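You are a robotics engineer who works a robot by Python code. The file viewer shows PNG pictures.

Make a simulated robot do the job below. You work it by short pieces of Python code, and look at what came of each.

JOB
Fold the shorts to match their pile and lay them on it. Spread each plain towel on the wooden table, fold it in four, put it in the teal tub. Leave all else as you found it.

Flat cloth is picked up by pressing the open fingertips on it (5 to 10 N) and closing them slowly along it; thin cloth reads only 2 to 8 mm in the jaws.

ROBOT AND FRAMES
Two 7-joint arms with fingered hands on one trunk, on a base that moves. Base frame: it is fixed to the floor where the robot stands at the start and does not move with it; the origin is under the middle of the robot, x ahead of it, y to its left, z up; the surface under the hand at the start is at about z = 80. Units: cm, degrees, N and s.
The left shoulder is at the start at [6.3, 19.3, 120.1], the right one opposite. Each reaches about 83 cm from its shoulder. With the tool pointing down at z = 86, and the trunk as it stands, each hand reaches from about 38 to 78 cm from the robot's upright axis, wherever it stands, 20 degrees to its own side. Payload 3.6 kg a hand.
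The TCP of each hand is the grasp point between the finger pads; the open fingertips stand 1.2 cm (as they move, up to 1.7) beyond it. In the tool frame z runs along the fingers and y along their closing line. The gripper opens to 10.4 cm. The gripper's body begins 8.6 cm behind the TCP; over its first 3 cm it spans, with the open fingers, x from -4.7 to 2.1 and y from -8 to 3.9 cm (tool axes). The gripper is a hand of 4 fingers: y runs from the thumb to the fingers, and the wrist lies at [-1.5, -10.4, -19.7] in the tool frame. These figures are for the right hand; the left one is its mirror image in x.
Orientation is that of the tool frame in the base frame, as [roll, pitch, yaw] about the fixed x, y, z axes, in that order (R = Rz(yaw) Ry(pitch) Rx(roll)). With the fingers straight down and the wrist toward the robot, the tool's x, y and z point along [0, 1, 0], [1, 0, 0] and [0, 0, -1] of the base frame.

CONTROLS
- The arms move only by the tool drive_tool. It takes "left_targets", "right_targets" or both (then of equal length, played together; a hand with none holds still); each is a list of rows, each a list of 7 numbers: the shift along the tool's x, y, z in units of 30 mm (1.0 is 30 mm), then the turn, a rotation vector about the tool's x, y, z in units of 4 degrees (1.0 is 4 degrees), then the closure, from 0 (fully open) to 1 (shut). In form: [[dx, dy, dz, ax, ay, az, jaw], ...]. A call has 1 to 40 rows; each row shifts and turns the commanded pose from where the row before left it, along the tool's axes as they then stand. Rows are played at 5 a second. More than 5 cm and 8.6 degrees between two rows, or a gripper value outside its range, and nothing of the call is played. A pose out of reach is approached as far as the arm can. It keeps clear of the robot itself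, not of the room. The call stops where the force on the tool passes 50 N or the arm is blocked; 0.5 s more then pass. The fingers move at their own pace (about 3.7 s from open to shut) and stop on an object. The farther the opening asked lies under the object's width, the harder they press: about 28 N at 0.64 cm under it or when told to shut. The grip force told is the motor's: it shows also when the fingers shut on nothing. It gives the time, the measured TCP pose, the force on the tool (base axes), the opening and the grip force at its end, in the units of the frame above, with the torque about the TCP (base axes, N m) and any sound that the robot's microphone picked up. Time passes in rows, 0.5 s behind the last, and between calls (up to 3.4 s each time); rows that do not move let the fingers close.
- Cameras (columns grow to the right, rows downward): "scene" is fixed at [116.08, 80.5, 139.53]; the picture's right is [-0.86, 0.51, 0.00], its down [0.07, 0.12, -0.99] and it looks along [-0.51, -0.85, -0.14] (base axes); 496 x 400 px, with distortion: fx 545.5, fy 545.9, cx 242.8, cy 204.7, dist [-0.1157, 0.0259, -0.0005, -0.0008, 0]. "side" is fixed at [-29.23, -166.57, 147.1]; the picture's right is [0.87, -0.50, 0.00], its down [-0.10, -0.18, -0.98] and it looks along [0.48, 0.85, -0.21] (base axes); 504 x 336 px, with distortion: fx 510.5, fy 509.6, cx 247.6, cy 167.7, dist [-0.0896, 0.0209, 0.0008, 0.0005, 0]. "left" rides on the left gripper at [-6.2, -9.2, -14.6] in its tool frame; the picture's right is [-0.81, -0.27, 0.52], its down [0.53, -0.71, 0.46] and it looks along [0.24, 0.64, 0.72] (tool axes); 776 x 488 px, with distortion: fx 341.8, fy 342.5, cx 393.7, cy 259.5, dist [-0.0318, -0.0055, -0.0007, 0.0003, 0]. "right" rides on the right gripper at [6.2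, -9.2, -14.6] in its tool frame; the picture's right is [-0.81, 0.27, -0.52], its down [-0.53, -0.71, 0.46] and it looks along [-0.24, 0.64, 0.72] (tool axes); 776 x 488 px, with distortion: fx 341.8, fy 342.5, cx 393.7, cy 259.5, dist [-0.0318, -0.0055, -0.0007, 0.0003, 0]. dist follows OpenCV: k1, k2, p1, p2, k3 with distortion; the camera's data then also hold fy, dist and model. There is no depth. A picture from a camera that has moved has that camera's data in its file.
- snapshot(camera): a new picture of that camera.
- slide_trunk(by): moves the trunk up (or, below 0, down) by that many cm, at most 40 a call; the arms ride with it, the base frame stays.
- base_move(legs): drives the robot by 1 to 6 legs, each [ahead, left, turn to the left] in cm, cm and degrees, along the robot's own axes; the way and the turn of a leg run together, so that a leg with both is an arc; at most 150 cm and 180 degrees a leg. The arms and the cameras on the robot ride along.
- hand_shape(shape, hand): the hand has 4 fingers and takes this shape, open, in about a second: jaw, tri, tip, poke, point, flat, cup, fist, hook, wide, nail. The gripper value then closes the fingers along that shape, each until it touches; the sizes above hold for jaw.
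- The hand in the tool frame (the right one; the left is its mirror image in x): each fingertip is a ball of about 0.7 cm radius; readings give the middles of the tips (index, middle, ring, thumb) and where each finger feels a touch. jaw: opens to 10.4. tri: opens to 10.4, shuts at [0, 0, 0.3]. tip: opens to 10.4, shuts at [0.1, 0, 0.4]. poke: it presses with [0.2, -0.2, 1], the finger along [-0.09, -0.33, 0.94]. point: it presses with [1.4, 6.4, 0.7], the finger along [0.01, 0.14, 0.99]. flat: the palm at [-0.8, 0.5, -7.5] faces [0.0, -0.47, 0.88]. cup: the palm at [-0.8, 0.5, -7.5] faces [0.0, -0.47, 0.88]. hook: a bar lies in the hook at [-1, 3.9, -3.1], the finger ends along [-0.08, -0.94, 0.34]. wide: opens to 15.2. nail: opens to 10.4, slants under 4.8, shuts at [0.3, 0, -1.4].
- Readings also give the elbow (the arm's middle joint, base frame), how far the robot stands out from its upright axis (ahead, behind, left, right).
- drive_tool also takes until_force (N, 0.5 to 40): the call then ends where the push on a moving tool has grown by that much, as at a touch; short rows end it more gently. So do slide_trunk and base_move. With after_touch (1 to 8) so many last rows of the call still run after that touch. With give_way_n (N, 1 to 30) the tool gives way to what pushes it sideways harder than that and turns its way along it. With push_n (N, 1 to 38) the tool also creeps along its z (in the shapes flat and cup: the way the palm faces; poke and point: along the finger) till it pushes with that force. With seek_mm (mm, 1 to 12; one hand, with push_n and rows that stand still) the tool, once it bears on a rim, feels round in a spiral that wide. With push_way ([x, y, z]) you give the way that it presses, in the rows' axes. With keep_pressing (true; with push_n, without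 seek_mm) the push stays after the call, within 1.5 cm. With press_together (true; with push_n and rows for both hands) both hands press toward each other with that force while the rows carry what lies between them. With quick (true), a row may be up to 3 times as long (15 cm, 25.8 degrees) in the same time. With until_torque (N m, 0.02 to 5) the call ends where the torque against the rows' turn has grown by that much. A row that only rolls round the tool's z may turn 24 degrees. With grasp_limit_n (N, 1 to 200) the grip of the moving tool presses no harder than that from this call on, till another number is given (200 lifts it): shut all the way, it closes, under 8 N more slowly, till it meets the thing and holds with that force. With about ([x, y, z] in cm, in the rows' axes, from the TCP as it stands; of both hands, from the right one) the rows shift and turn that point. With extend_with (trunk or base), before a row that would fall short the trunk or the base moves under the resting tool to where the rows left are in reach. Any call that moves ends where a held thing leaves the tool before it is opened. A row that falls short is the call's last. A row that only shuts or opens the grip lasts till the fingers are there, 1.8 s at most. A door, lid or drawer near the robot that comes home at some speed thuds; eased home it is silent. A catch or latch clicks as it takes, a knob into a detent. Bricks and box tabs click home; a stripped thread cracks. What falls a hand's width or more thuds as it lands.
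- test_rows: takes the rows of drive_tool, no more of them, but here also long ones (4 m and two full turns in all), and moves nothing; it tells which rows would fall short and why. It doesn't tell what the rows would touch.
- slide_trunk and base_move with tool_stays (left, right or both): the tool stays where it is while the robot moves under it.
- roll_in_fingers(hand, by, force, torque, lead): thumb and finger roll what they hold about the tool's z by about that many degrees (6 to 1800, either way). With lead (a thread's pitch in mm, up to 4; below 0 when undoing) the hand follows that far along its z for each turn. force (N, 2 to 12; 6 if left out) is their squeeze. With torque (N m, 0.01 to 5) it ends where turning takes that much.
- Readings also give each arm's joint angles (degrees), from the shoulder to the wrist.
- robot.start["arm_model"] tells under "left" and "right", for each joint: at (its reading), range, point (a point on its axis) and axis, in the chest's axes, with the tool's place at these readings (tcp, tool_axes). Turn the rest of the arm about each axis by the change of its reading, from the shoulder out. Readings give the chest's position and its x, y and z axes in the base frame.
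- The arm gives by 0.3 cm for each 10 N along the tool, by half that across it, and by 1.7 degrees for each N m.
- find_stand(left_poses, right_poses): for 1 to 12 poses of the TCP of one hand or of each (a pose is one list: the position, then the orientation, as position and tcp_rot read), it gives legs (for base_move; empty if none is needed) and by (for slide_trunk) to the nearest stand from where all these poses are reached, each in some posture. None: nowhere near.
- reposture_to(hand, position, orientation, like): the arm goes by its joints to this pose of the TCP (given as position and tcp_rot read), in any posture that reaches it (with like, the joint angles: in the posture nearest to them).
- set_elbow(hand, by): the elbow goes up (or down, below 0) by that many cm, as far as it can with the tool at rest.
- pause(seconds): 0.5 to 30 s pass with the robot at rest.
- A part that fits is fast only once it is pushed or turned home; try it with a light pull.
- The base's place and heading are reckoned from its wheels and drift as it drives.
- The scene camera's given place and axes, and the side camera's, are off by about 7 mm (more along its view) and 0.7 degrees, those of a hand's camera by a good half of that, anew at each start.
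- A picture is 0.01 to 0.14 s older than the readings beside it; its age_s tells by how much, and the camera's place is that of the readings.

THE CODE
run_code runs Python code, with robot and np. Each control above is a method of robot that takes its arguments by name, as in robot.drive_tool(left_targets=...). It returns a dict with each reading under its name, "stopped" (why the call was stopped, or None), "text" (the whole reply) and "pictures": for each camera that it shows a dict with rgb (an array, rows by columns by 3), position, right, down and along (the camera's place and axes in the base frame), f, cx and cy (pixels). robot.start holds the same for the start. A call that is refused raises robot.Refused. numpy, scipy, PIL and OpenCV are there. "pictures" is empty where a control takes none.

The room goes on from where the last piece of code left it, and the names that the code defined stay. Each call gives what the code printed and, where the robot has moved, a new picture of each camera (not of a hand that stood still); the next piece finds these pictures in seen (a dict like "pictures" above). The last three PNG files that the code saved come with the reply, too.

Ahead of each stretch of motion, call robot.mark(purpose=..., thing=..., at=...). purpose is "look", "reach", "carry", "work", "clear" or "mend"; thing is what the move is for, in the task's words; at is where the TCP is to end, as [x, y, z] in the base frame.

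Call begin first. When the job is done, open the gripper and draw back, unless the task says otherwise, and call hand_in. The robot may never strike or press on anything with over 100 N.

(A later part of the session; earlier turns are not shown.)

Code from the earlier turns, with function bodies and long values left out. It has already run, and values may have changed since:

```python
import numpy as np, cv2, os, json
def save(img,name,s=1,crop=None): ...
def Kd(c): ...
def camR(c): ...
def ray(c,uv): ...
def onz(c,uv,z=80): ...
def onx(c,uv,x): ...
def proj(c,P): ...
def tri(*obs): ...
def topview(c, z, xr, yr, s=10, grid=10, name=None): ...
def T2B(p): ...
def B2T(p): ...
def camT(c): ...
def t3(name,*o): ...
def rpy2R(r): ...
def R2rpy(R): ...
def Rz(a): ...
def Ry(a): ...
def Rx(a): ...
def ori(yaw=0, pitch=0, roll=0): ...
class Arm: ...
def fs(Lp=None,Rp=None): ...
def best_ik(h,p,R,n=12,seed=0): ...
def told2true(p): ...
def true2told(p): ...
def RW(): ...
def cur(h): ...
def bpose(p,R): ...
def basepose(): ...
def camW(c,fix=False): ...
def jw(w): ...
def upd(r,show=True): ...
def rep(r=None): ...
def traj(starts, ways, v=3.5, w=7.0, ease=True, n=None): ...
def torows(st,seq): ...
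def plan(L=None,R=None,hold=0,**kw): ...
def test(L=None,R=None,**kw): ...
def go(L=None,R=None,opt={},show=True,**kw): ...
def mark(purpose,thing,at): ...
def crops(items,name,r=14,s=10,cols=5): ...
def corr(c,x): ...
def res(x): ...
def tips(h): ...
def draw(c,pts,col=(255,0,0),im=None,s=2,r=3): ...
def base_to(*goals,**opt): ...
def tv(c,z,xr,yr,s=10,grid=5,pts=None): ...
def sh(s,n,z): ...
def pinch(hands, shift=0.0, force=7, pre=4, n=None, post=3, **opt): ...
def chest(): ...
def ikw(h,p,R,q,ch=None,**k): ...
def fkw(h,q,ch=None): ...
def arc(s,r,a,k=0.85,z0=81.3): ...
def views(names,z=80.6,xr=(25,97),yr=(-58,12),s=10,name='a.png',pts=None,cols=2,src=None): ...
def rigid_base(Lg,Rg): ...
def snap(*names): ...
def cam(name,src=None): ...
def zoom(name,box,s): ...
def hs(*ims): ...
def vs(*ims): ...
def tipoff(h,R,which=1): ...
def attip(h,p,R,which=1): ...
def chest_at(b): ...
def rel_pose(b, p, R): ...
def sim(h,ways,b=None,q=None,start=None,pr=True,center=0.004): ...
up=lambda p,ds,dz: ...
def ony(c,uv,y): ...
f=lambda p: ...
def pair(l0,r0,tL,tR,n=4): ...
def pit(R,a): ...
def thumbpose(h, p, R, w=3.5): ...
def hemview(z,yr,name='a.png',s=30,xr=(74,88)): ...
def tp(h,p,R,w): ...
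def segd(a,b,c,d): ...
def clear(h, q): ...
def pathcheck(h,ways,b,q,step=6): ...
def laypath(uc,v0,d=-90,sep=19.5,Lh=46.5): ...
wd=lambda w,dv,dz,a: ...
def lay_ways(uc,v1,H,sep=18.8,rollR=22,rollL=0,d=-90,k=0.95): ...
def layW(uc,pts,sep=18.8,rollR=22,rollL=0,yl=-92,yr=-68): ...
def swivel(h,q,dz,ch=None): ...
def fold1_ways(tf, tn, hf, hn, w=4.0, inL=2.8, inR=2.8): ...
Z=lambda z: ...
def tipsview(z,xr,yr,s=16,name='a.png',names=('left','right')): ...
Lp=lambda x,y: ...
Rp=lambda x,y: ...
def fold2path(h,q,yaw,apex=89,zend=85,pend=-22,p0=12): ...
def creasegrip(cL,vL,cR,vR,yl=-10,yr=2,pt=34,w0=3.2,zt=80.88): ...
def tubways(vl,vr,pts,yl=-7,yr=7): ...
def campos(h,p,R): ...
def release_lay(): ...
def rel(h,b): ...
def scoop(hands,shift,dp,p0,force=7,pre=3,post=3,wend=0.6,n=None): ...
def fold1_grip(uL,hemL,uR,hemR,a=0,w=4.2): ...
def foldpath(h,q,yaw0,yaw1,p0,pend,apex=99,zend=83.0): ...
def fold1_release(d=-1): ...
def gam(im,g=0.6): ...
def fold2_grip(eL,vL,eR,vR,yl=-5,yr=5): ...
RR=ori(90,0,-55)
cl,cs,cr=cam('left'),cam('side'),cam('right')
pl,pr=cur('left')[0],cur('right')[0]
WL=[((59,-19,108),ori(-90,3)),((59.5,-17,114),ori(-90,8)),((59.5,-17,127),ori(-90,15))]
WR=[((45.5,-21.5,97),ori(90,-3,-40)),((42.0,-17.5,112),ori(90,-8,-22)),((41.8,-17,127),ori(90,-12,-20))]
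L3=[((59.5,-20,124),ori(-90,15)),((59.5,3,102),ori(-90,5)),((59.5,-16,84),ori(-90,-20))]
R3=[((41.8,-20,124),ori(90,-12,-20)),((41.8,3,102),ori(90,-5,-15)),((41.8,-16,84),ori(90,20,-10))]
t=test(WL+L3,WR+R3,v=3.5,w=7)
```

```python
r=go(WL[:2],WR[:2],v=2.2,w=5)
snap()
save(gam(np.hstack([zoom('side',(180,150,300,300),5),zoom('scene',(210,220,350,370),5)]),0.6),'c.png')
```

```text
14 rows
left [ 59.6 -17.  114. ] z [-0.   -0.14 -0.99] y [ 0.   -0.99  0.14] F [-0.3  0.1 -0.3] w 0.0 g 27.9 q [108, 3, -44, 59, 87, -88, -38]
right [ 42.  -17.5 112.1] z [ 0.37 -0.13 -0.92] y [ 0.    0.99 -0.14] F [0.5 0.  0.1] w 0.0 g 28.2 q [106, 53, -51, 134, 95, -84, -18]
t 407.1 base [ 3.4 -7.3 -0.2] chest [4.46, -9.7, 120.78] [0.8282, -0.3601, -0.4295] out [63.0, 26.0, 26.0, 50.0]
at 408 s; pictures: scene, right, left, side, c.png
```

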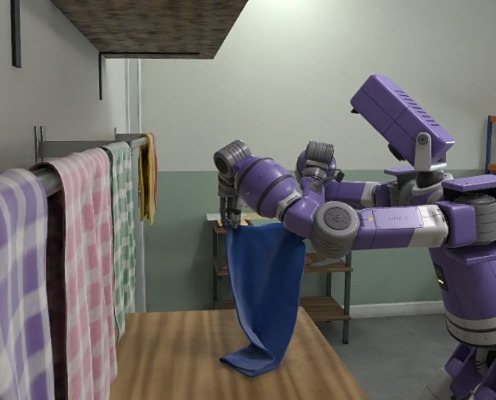

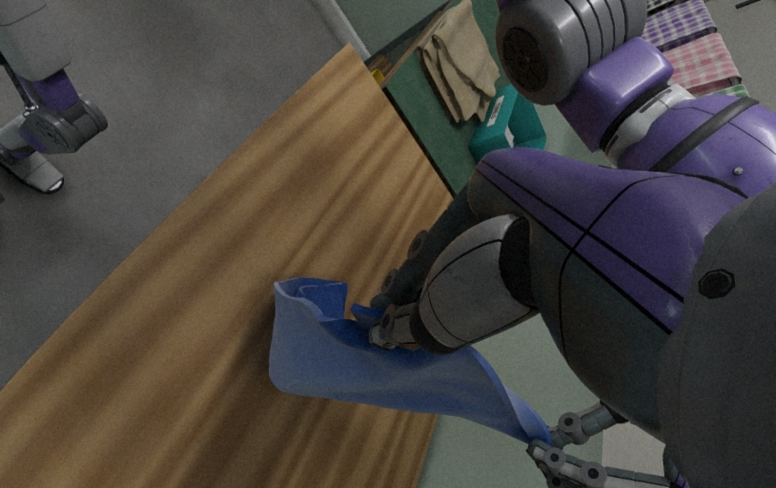

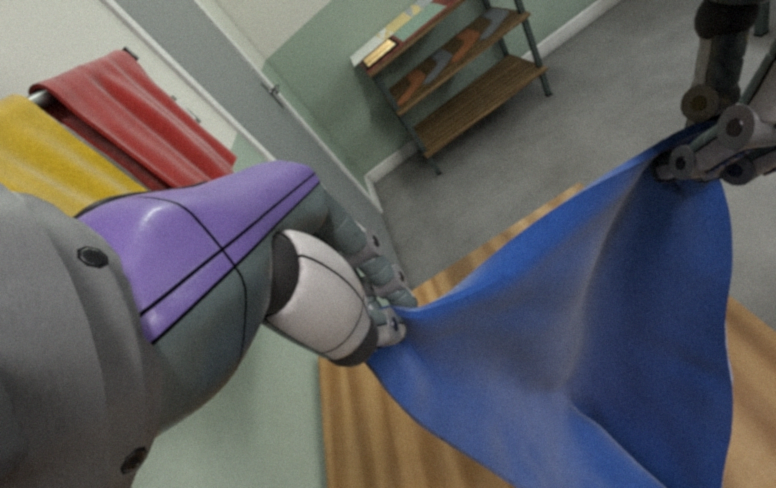

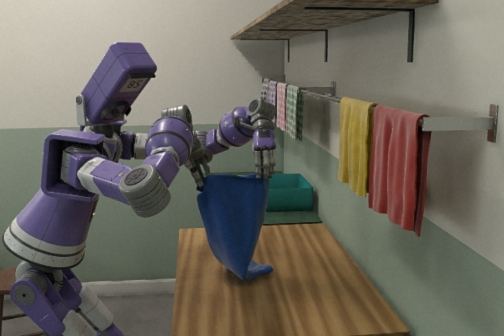

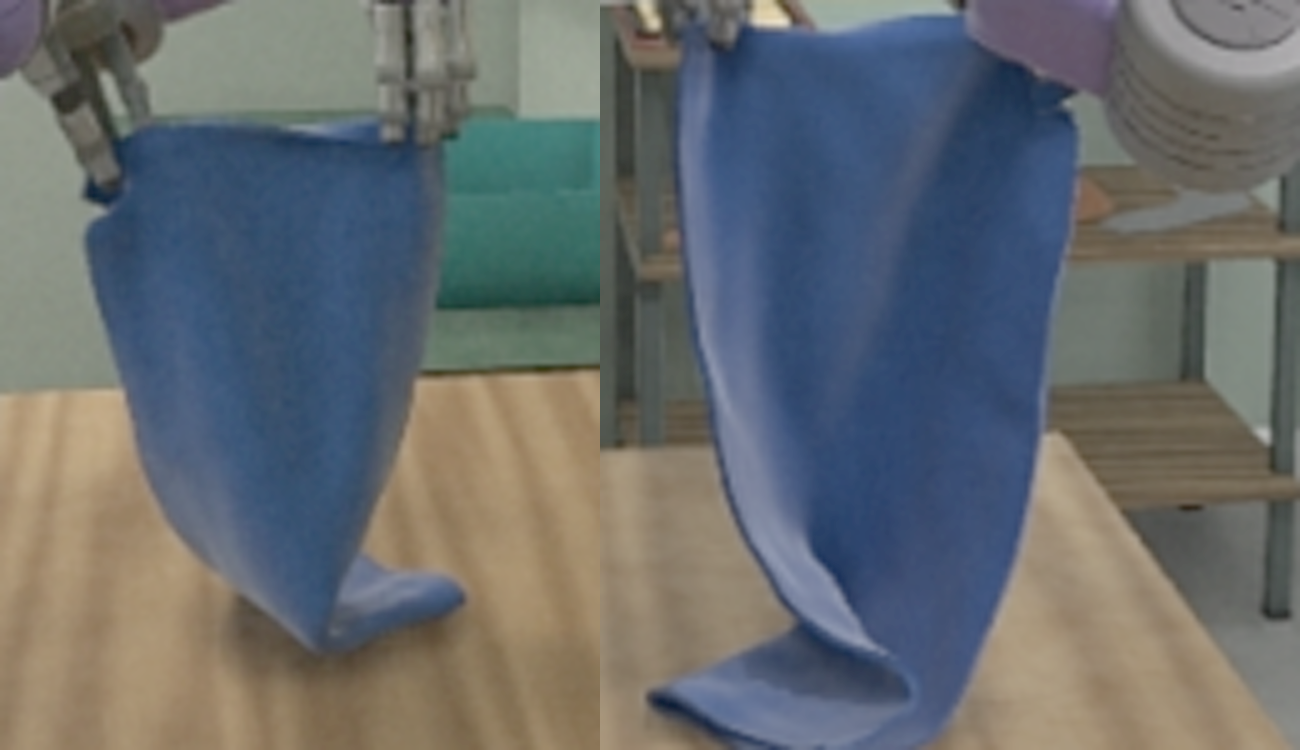

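```python
for ro in (10,0,-10):
    WL=[((60,-17,129),ori(-90,15))]; WR=[((41.3,-17,128),ori(90,-5,ro))]
    t=test(WL,WR,v=2.5,w=5)
    if 'every row' in t['text']: break
sim('right',WR)
if 'every row' in t['text']:
    r=go(WL,WR,v=2.5,w=5)
    snap()
    save(gam(np.hstack([zoom('side',(180,110,300,300),4),zoom('scene',(210,150,350,340+0),4)]),0.6),'c.png')
```

```text
8 rows: every row is in reach
left fingertips at the last pose, as now bent (base frame): [[47.5, -39.6, 128.8], [49.2, -40.6, 128.8], [51.0, -40.4, 129.0], [48.8, -39.1, 128.8]]
right fingertips at the last pose, as now bent (base frame): [[30.8, -31.4, 127.6], [32.0, -31.9, 127.3], [33.8, -33.0, 127.4], [30.8, -32.8, 127.7]]
  right [ 41. -17. 128.] q [128, 35, -52, 91, 126, -106, -10] err 0.0 elbow [ 35. -43. 127.]
8 rows
left [ 59.9 -16.9 129. ] z [ 0.   -0.26 -0.97] y [-0.   -0.97  0.26] F [-1.1  0.2 -0.6] w 0.0 g 28.0 q [130, -2, -45, 33, 100, -92, -44]
right [ 41.3 -17.  128. ] z [-0.18 -0.09 -0.98] y [-0.    1.   -0.09] F [ 1.   0.1 -0.3] w 0.0 g 27.4 q [127, 35, -50, 91, 126, -107, -9]
t 410.1 base [ 3.4 -7.3 -0.2] chest [4.46, -9.7, 120.74] [0.8279, -0.36, -0.43] out [63.0, 26.0, 26.0, 43.0]
at 411 s; pictures: scene, right, left, side, c.png
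```

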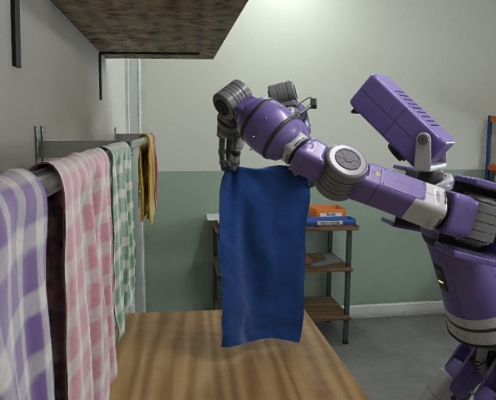

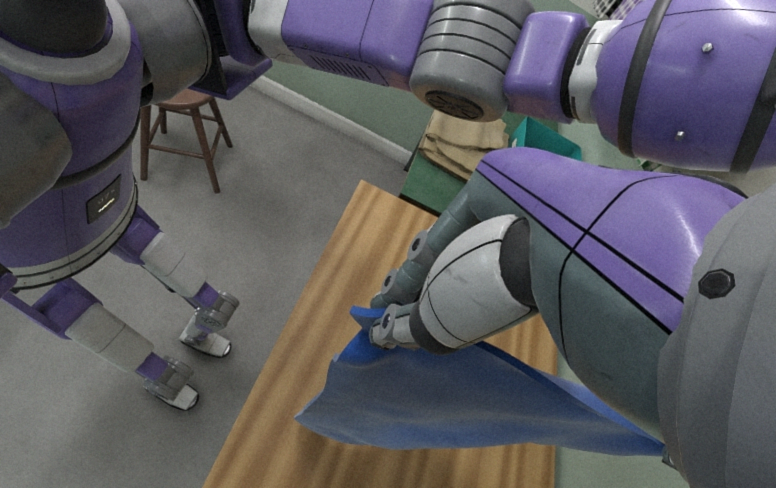

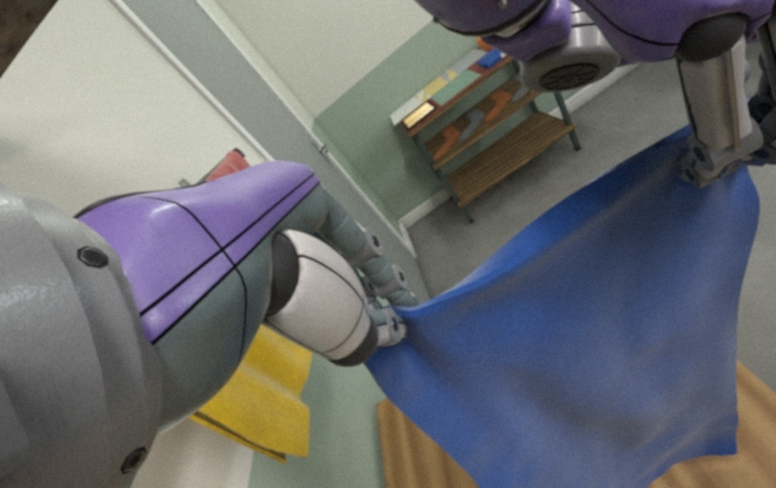

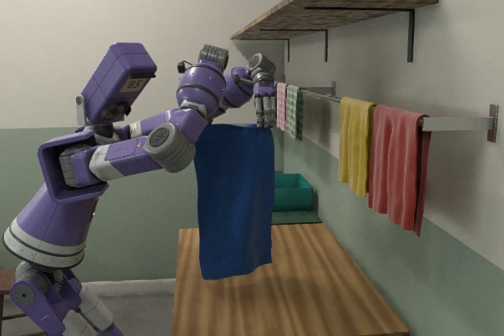

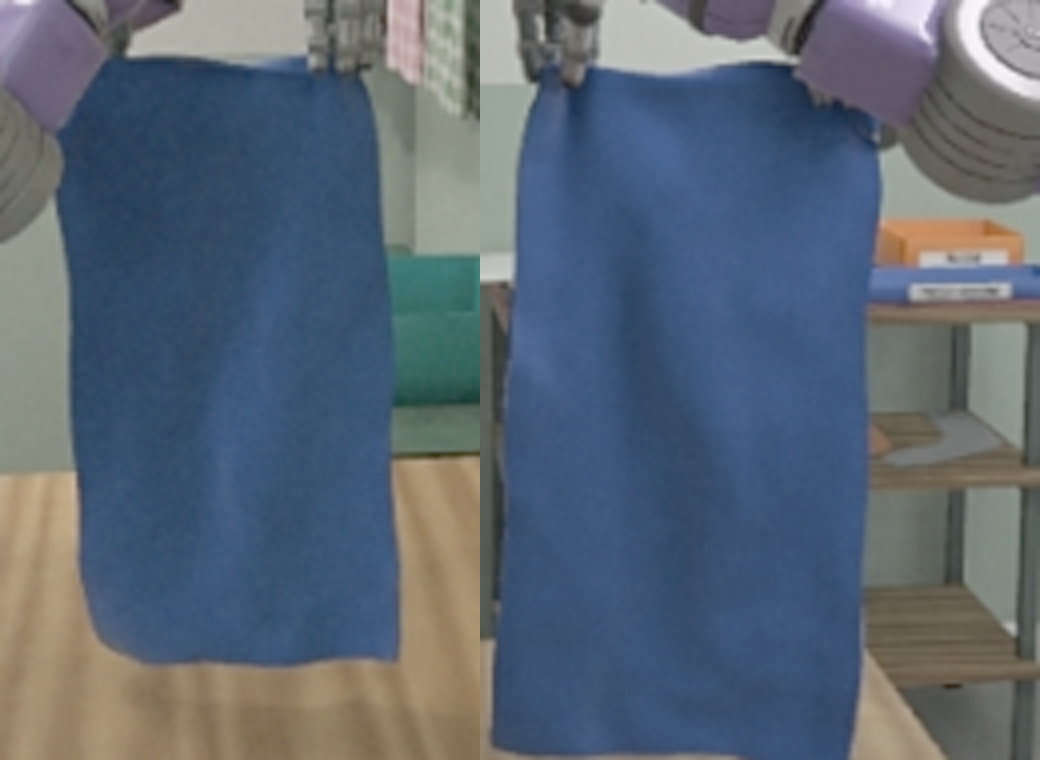

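```python
mark('work','blue towel',(60,-16,84))
pts=[(-19,127.3,15),(-16.5,125.3,15),(-12,121.8,14),(4.5,103.5,5)]
WL=[((60,v,z+0.4),ori(-90,p)) for v,z,p in pts]; WR=[((41.4,v,z-0.4),ori(90,-p*0.4,12)) for v,z,p in pts]
t=test(WL,WR,v=2,w=5)
if 'every row' in t['text']:
    r=go(WL,WR,v=2,w=5)
    snap()
    views(['left','right','side','scene'],z=80.6,xr=(32,72),yr=(-28,16),s=13)
```

```text
20 rows: every row is in reach
left fingertips at the last pose, as now bent (base frame): [[55.9, -20.2, 103.5], [57.6, -21.0, 103.5], [59.4, -20.9, 103.9], [57.3, -19.5, 103.7]]
right fingertips at the last pose, as now bent (base frame): [[39.4, -11.7, 102.8], [40.6, -12.1, 102.4], [42.4, -13.3, 102.4], [39.4, -13.1, 102.7]]
20 rows
left [ 60.    4.3 103.8] z [-0.   -0.09 -1.  ] y [ 0.   -1.    0.09] F [-0.2  0.2 -0.3] w 0.0 g 28.0 q [98, 34, -53, 72, 103, -87, -55]
right [ 41.5   4.5 103. ] z [-0.21 -0.03 -0.98] y [ 0.    1.   -0.03] F [ 0.4 -0.1  0. ] w 0.0 g 27.9 q [105, 16, -73, 100, 97, -72, -5]
t 415.2 base [ 3.4 -7.3 -0.2] chest [4.46, -9.71, 120.79] [0.8282, -0.3601, -0.4293] out [63.0, 26.0, 43.0, 31.0]
at 416 s; pictures: scene, right, left, side, a.png
```

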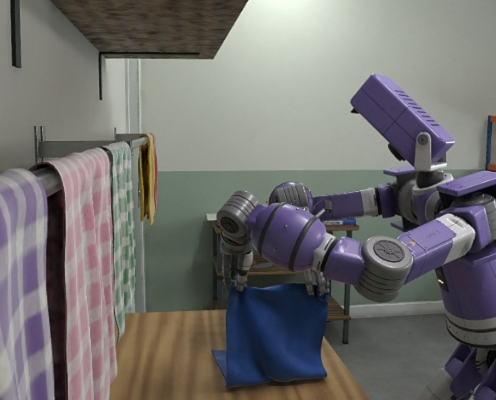

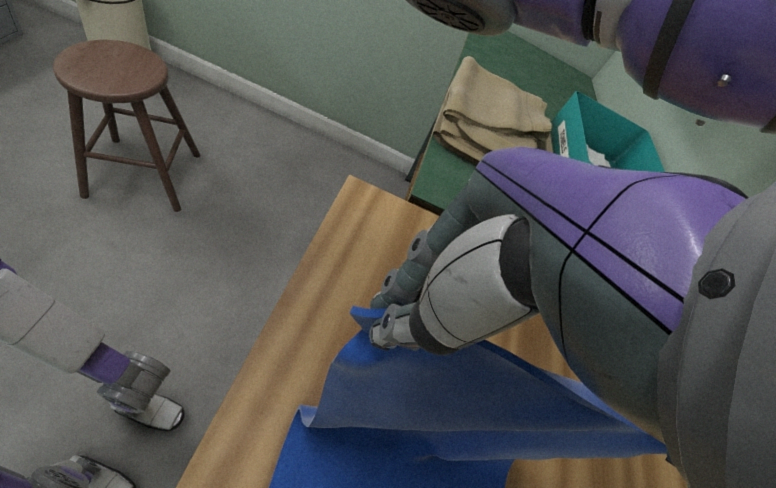

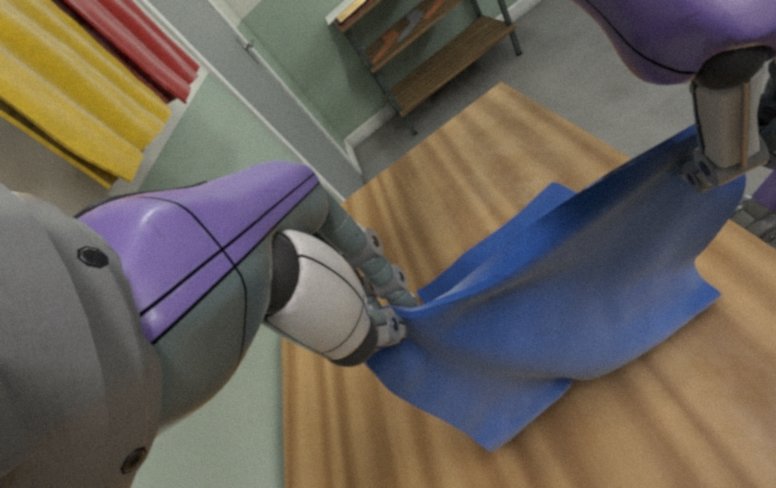

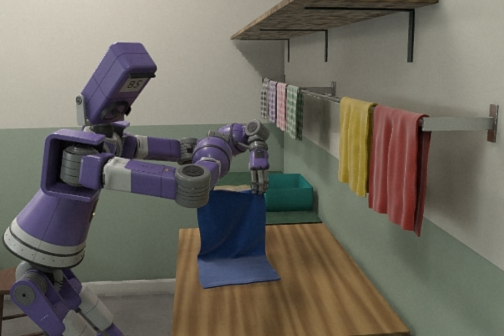

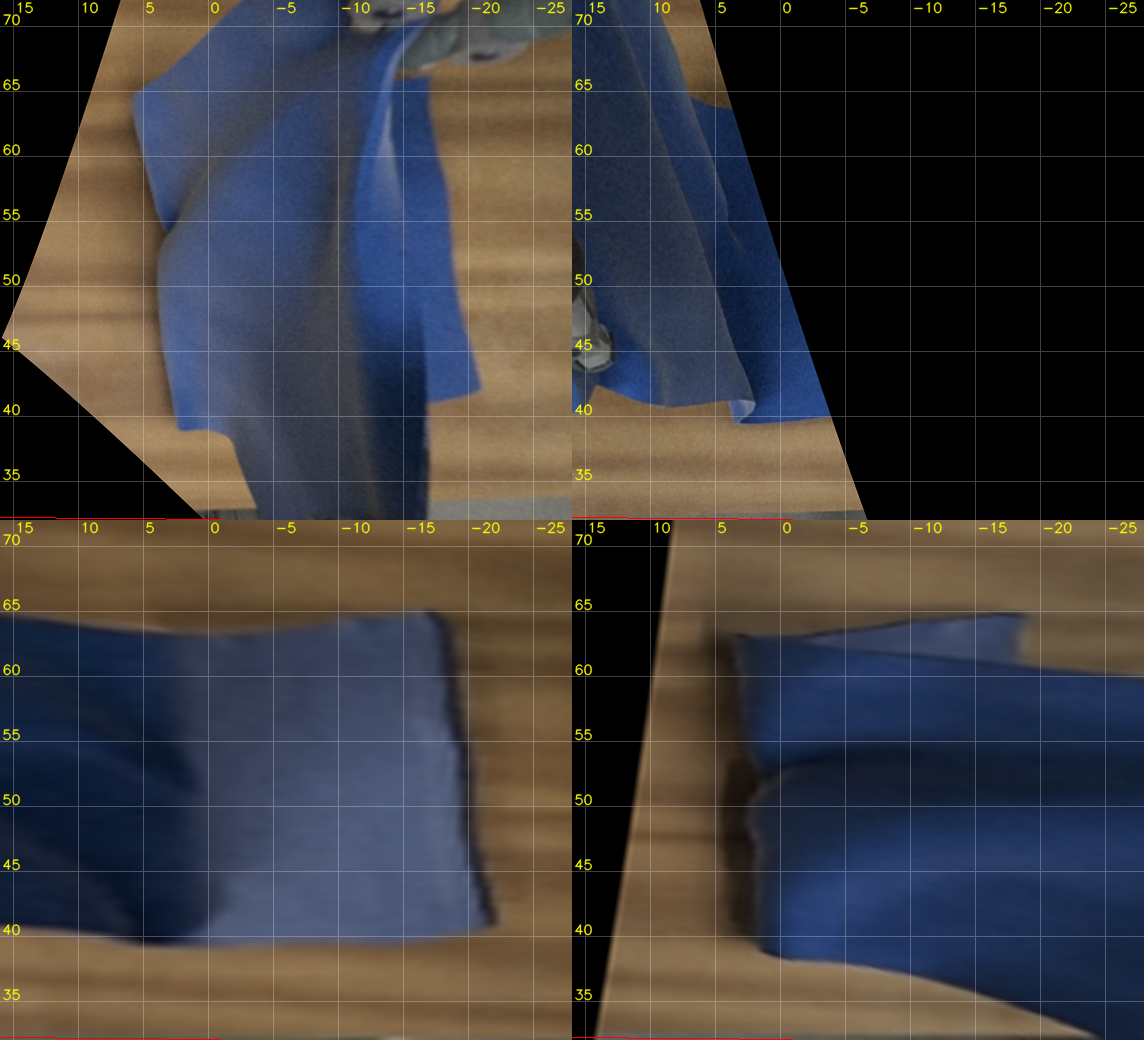

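```python
WL=[((60.3,0,101.5),ori(-87,3)),((61.5,-8,93.5),ori(-84,0)),((62.5,-14.6,84),ori(-82,-4))]
WR=[((41.8,-1.5,100.8),ori(93,3,12)),((43,-10,92.8),ori(96,10,10)),((44.0,-16.8,83.8),ori(98,18,8))]
t=test(WL,WR,v=2,w=5)
if 'every row' in t['text']:
    r=go(WL,WR,v=2,w=5)
    snap()
    views(['left','right','side','scene'],z=80.8,xr=(32,72),yr=(-28,16),s=13,pts=np.vstack([tips('left'),tips('right')]))
```

```text
17 rows: every row is in reach
left fingertips at the last pose, as now bent (base frame): [[50.8, -38.5, 83.6], [52.6, -39.2, 83.6], [54.3, -38.9, 84.0], [52.0, -37.8, 83.9]]
right fingertips at the last pose, as now bent (base frame): [[33.3, -32.2, 83.7], [34.6, -32.4, 83.4], [36.5, -33.3, 83.4], [33.5, -33.5, 83.2]]
17 rows
left [ 62.5 -14.7  84. ] z [-0.01  0.07 -1.  ] y [ 0.13 -0.99 -0.07] F [-1.2 -0.1  0.2] w 0.0 g 27.9 q [91, 2, -67, 44, 83, -64, -51]
right [ 43.9 -16.8  83.9] z [-0.18  0.28 -0.94] y [-0.13  0.94  0.31] F [1.6 0.3 0.1] w 0.0 g 27.7 q [70, 47, -63, 92, 116, -66, -74]
t 419.4 base [ 3.4 -7.3 -0.2] chest [4.45, -9.7, 120.81] [0.8284, -0.3602, -0.4289] out [65.0, 26.0, 26.0, 48.0]
at 419 s; pictures: scene, right, left, side, a.png
```

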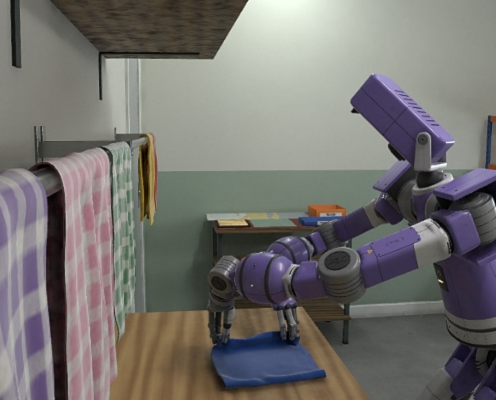

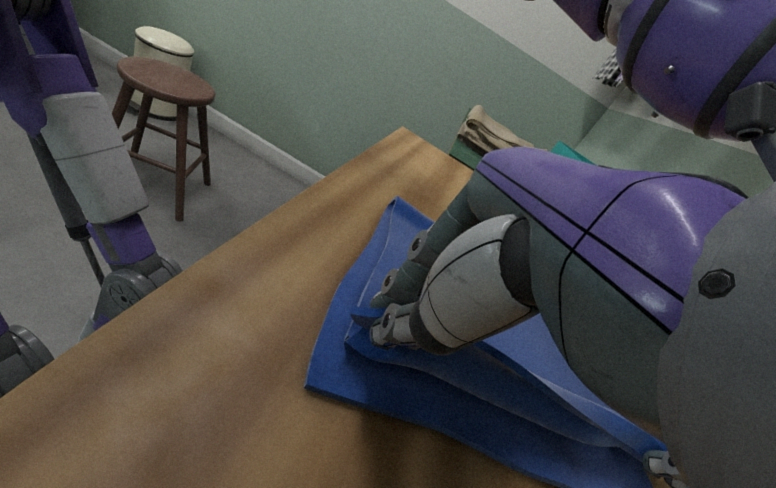

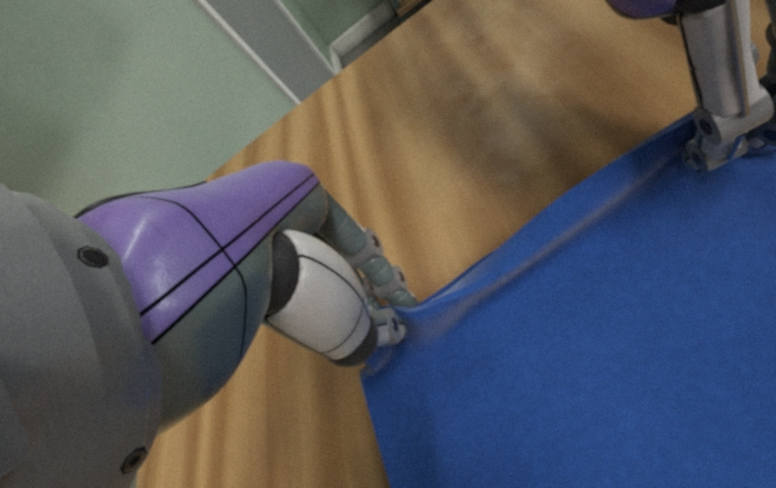

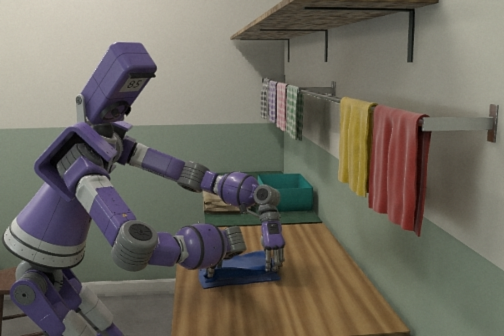

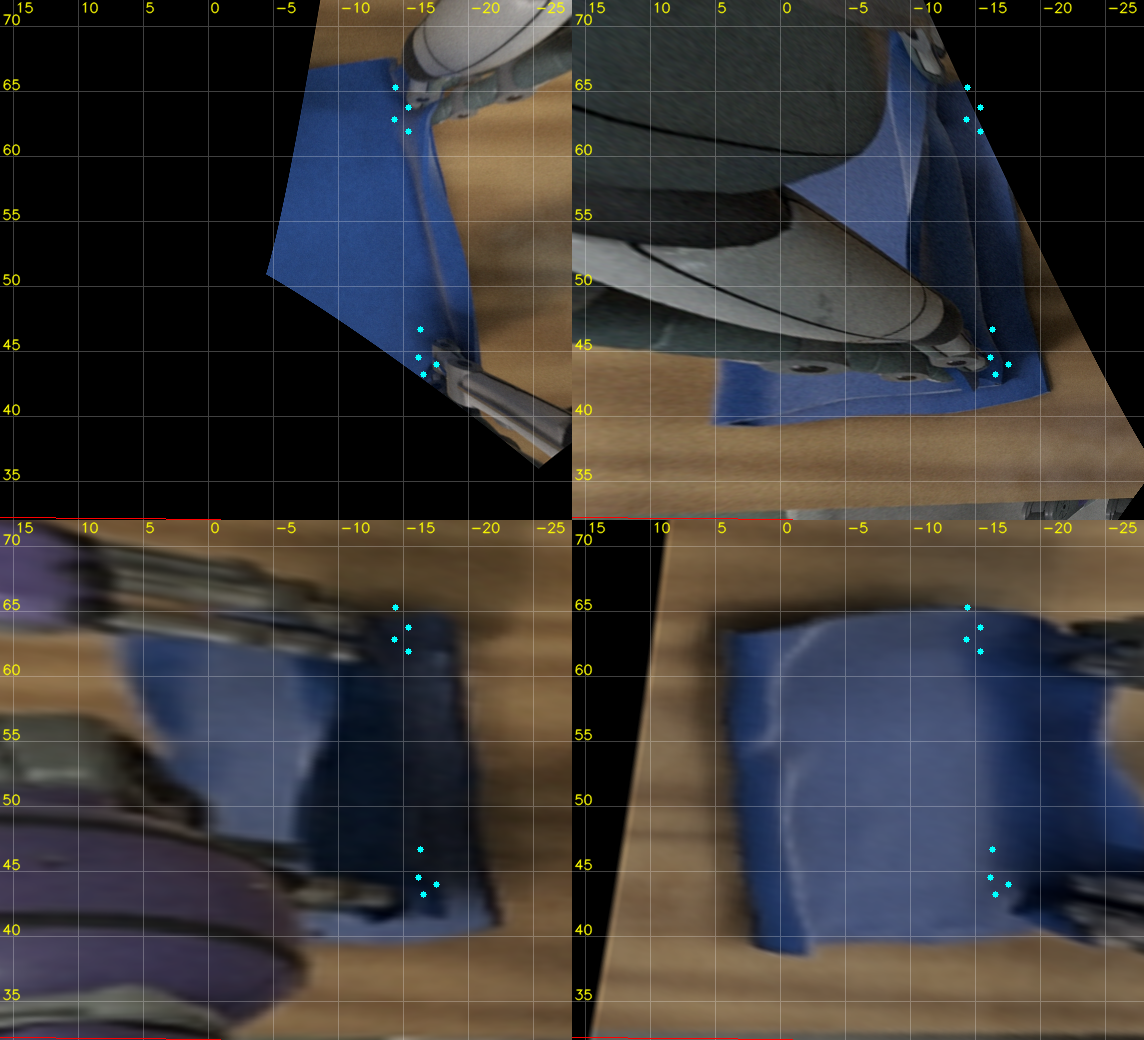

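```python
mark('clear','blue towel',(62,-17,88))
WL=[((62.0,-15.0,84),ori(-82,-4),1.0),((62.0,-15.4,84.2),None,jw(1.5)),((62.1,-16.3,84.8),ori(-82,0),jw(4.4))]
WR=[((43.4,-17.1,83.8),ori(98,18,8),1.0),((43.4,-17.6,84.1),ori(98,14,6),jw(1.5)),((43.5,-18.5,84.8),ori(98,4,3),jw(4.4))]
r=go(WL,WR,n=8,ease=False,hold=2)
snap()
views(['left','right','side','scene'],z=81.2,xr=(32,72),yr=(-28,16),s=13,pts=np.vstack([tips('left'),tips('right')]))
```

```text
10 rows
left [ 62.2 -16.2  84.8] z [-0.  0. -1.] y [ 0.14 -0.99 -0.01] F [ 0.5  0.2 -0.2] w 4.2 g 0.0 q [90, 2, -65, 46, 83, -62, -50]
right [ 43.6 -18.5  84.8] z [-0.07  0.06 -1.  ] y [-0.14  0.99  0.07] F [-0.3 -0.2  0. ] w 4.33 g 0.2 q [75, 52, -67, 104, 101, -64, -59]
t 421.6 base [ 3.4 -7.3 -0.2] chest [4.45, -9.71, 120.81] [0.8284, -0.3602, -0.4289] out [64.0, 26.0, 26.0, 50.0]
at 422 s; pictures: scene, right, left, side, a.png
```

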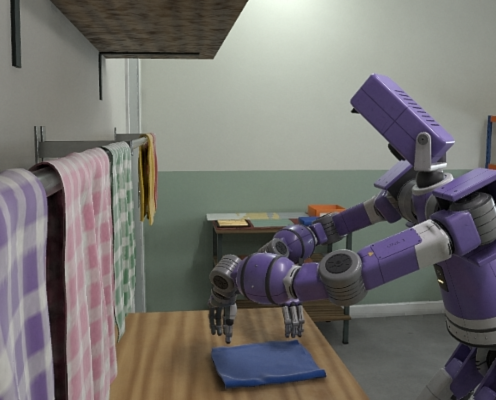

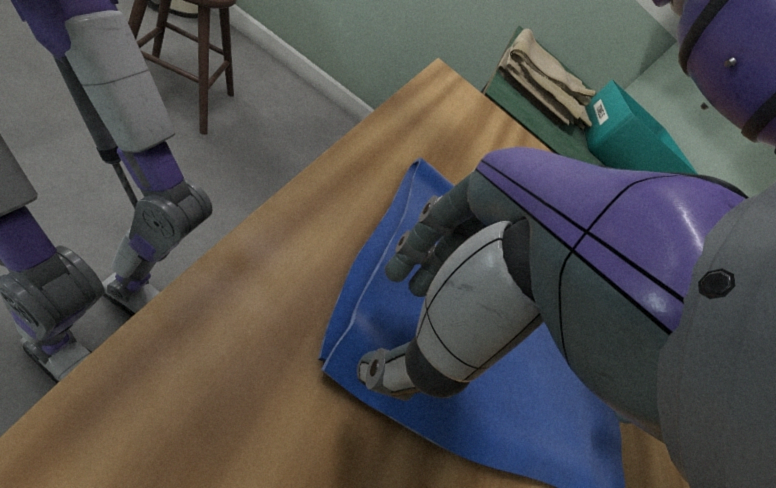

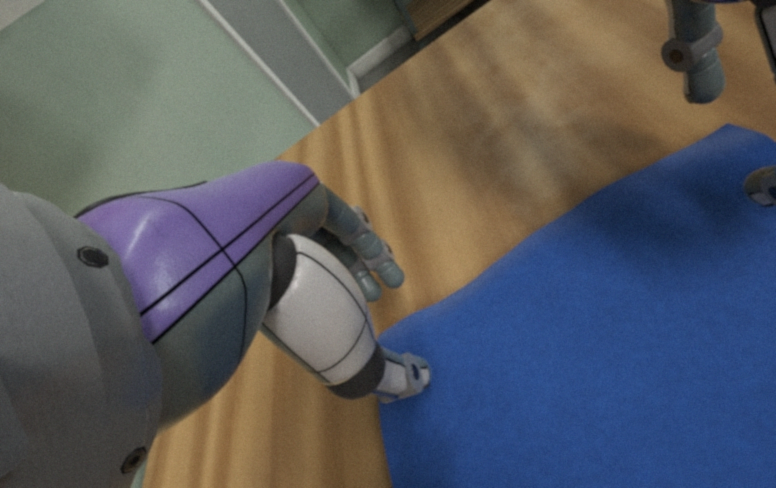

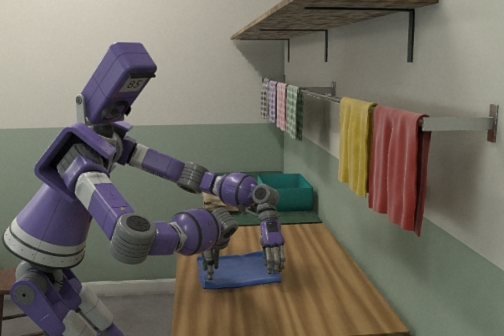

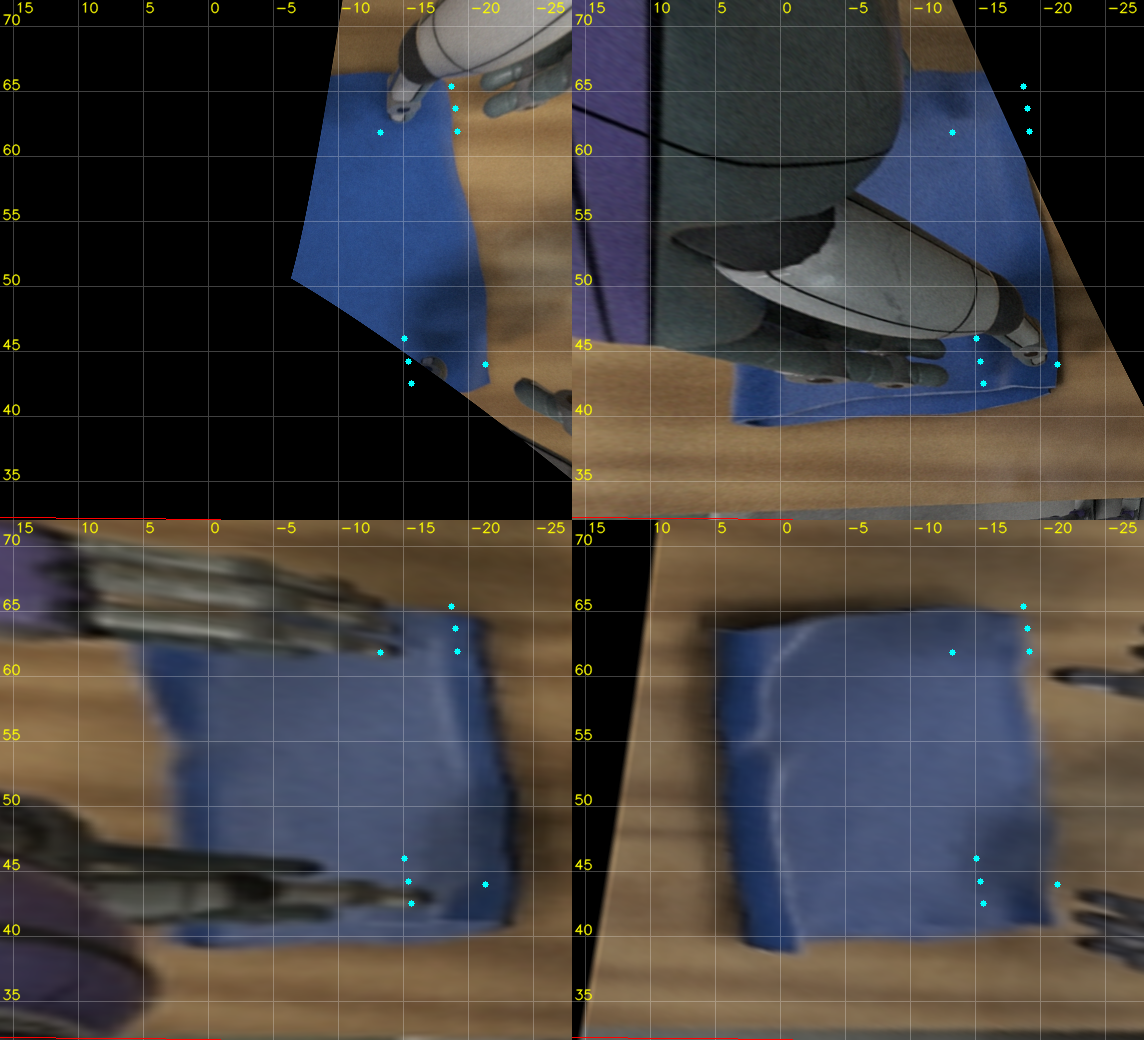

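```python
WL=[((62,-13,90),ori(-72,0),jw(4.2)),((62,-2,91),ori(-35,-2)),((62.4,1.3,87),ori(1,-4))]
WR=[((46,-18.5,90),ori(88,2),jw(4.2)),((55,-17,91),ori(50,-2)),((64.3,-14.5,87),ori(11,-4))]
L2=[((62.4,1.3,81.4),ori(1,-4)),((60.7,1.3,81.4),ori(1,-10)),((53,0.5,89),ori(1,5)),((44.9,-0.3,85),ori(1,22))]
R2=[((64.3,-14.5,81.4),ori(11,-4)),((62.6,-14.8,81.4),ori(11,-10)),((54,-15.5,89),ori(11,5)),((46,-16.1,85),ori(11,22))]
t=test(WL+L2,WR+R2,v=4,w=8)
if 'every row' in t['text']:
    mark('reach','blue towel',(62.4,1.3,81.4))
    r=go(WL,WR,v=4,w=8)
    snap()
    views(['left','right'],z=81.3,xr=(36,74),yr=(-26,10),s=20,pts=np.vstack([tips('left'),tips('right')]))
    save(gam(np.hstack([zoom('side',(240,235,300,295),10),zoom('scene',(195,335,255,395),10)]),0.6),'c.png')
else: sim('left',WL+L2); sim('right',WR+R2)
```

```text
20 rows: every row is in reach
left fingertips at the last pose, as now bent (base frame): [[43.5, -19.6, 85.6], [44.2, -18.0, 85.5], [44.7, -16.4, 85.9], [38.7, -17.0, 83.4]]
right fingertips at the last pose, as now bent (base frame): [[38.8, -32.9, 85.7], [38.4, -34.6, 85.7], [38.1, -36.2, 86.0], [33.3, -32.4, 83.6]]
13 rows
left [62.4  1.3 86.8] z [-0.06 -0.01 -1.  ] y [ 1.    0.02 -0.06] F [ 0.4 -0.   0. ] w 4.18 g 0.1 q [83, 29, -66, 91, 34, -77, 58]
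right [ 64.2 -14.4  87. ] z [-0.07 -0.02 -1.  ] y [ 0.98  0.2  -0.07] F [ 0.  -0.1  0.2] w 4.28 g 0.0 q [86, 27, -69, 84, 42, -69, 43]
t 424.7 base [ 3.4 -7.3 -0.2] chest [4.47, -9.71, 120.71] [0.8277, -0.3599, -0.4305] out [68.0, 26.0, 40.0, 39.0]
at 425 s; pictures: scene, right, left, side, a.png, c.png
```

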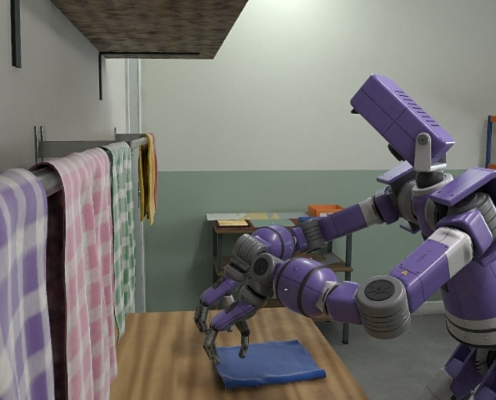

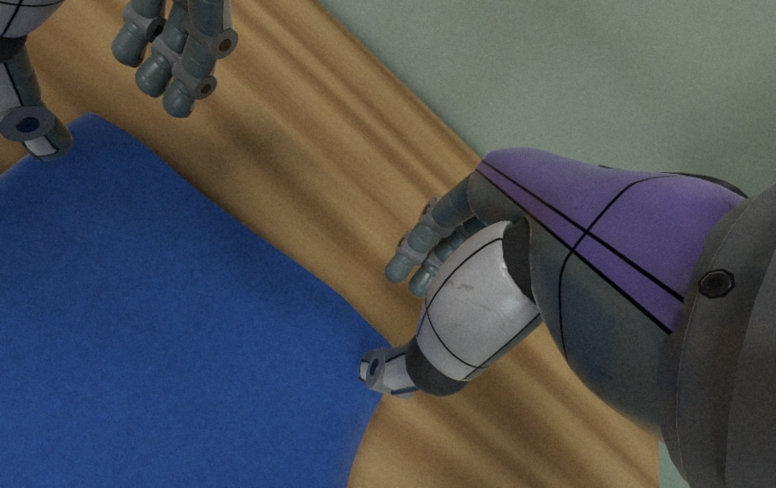

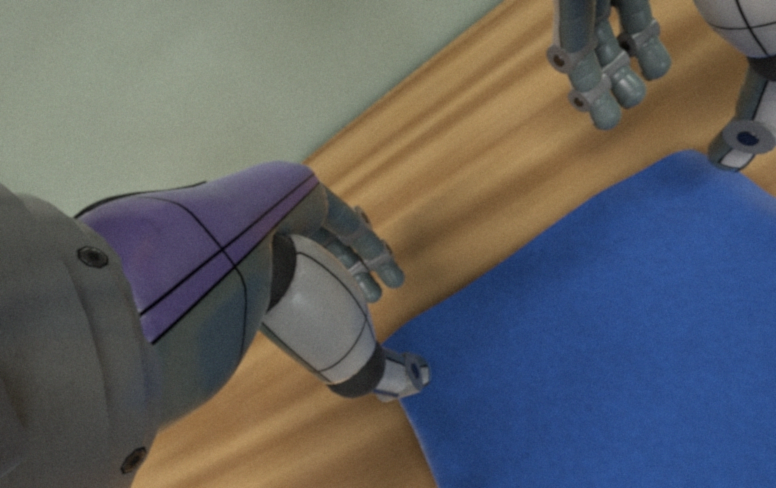

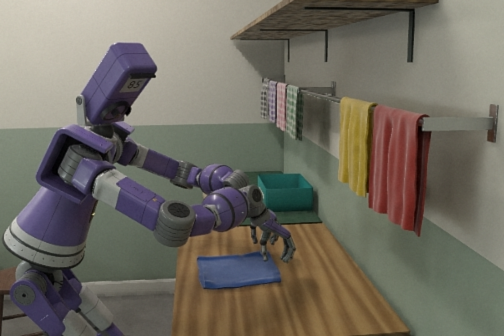

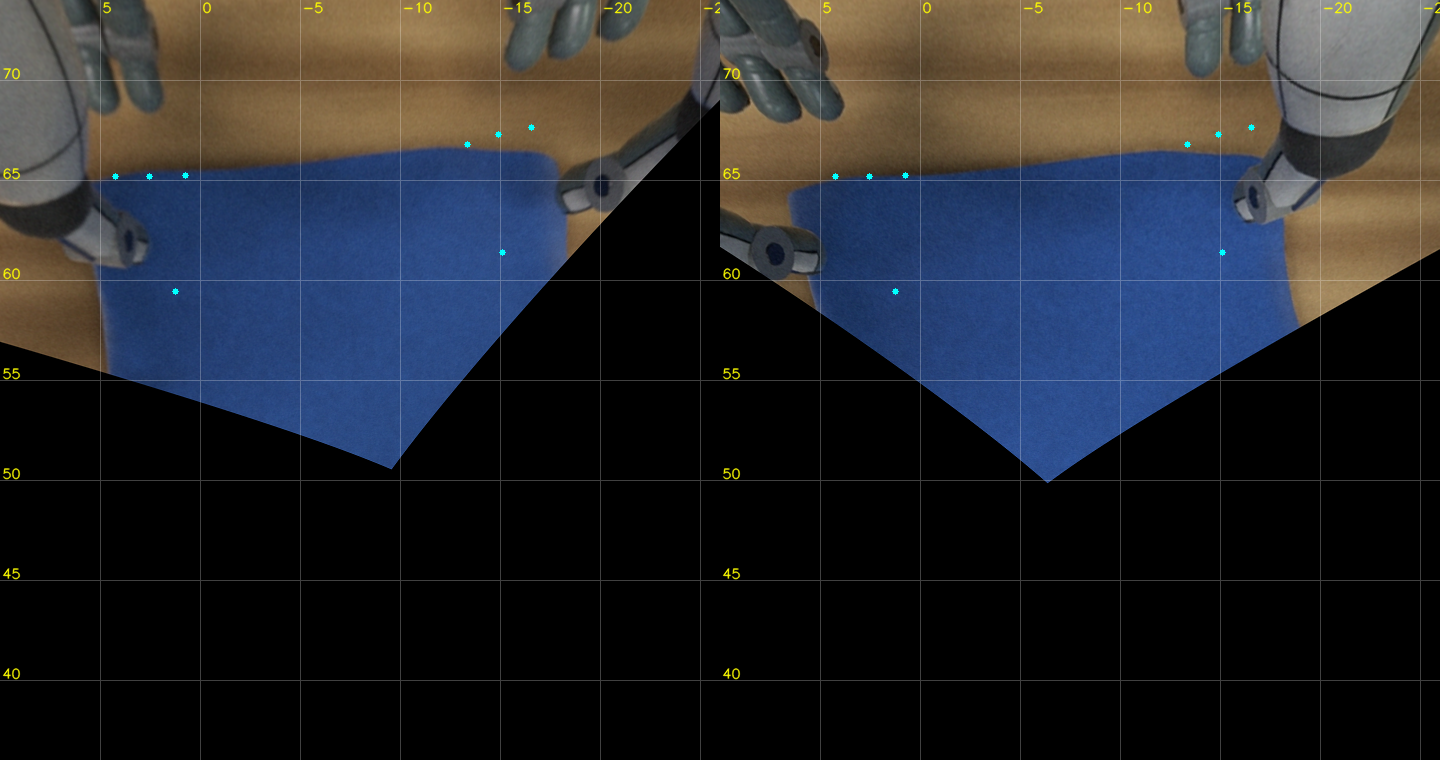

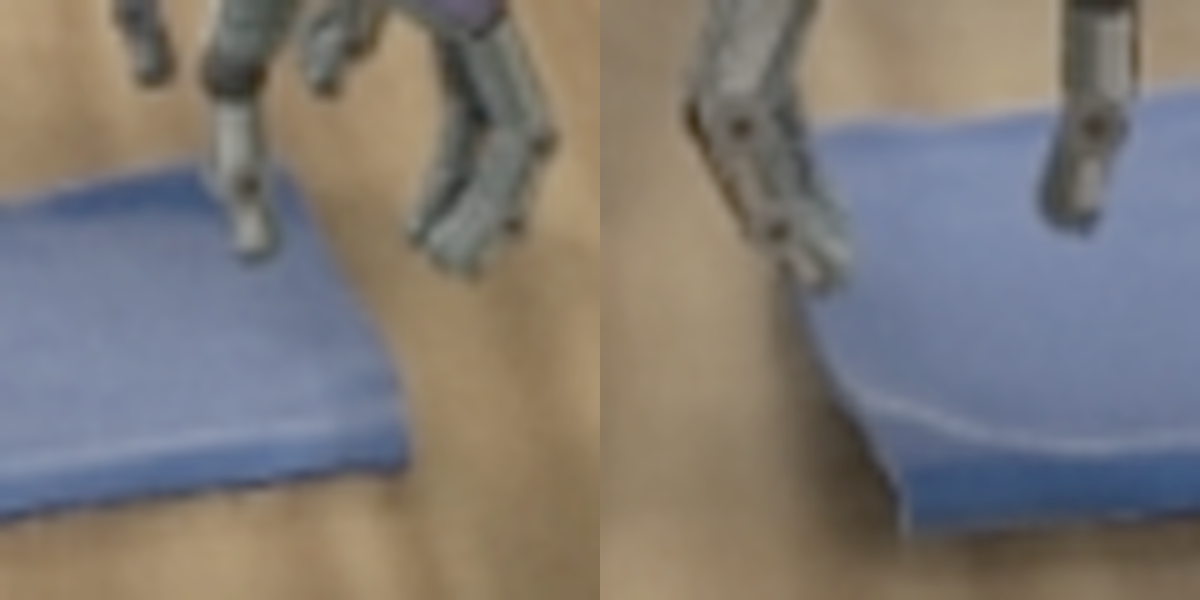

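```python
RL=ori(-1,-4); RR=ori(8,-4)
WL=[attip('left',(65.8,2.3,83.5),RL,1),attip('left',(65.8,2.3,81.0),RL,1)]
WR=[attip('right',(67.4,-14.9,83.5),RR,1),attip('right',(67.4,-14.9,81.0),RR,1)]
t=test(WL,WR,v=2.2)
if 'every row' in t['text']:
    r=go(WL,WR,v=2.2,show=False)
    print(tips('left').round(1),tips('right').round(1))
    r=scoop(['left','right'],-1.7,-5,-4,wend=0.8)
    print(tips('left').round(1),tips('right').round(1))
    snap()
    views(['left','right'],z=81.3,xr=(44,74),yr=(-26,10),s=20,pts=np.vstack([tips('left'),tips('right')]))
    save(gam(np.hstack([zoom('side',(240,235,300,295),10),zoom('scene',(195,335,255,395),10)]),0.6),'c.png')
```

```text
4 rows: every row is in reach
left fingertips at the last pose, as now bent (base frame): [[60.7, -25.5, 81.0], [61.3, -23.9, 81.0], [62.1, -22.4, 81.4], [55.7, -22.5, 81.5]]
right fingertips at the last pose, as now bent (base frame): [[56.4, -38.6, 81.1], [56.0, -40.2, 81.1], [55.6, -41.9, 81.4], [50.7, -37.6, 81.6]]
[[65.8  0.5 81. ]
 [65.8  2.3 81. ]
 [65.9  4.  81.4]
 [60.1  1.2 81.5]] [[ 67.  -13.3  81.1]
 [ 67.4 -14.9  81. ]
 [ 67.6 -16.5  81.3]
 [ 61.5 -14.7  81.6]]
left [61.4  1.  81.3] z [-0.15 -0.   -0.99] y [ 0.99 -0.02 -0.15] F [ 2.2 -1.3  7.9] w 0.78 g 28.6 q [80, 27, -69, 84, 36, -72, 54]
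right [ 62.8 -14.5  81.3] z [-0.15 -0.02 -0.99] y [ 0.98  0.14 -0.15] F [ 1.6 -0.9  7.8] w 1.05 g 28.3 q [83, 25, -71, 78, 41, -67, 46]
t 429.5 base [ 3.4 -7.3 -0.2] chest [4.38, -9.7, 120.74] [0.8282, -0.3602, -0.4294] out [65.0, 26.0, 39.0, 37.0]
  > right_touch: [[0.53, 1.29, 1.21], -, -, -]
[[62.5  0.4 80.8]
 [62.4  2.1 80.7]
 [62.3  3.9 81. ]
 [61.   1.  81.3]] [[ 63.7 -13.4  80.9]
 [ 64.2 -15.5  80.9]
 [ 64.  -17.2  81.2]
 [ 62.1 -14.4  81.4]]
at 430 s; pictures: scene, right, left, side, a.png, c.png
```

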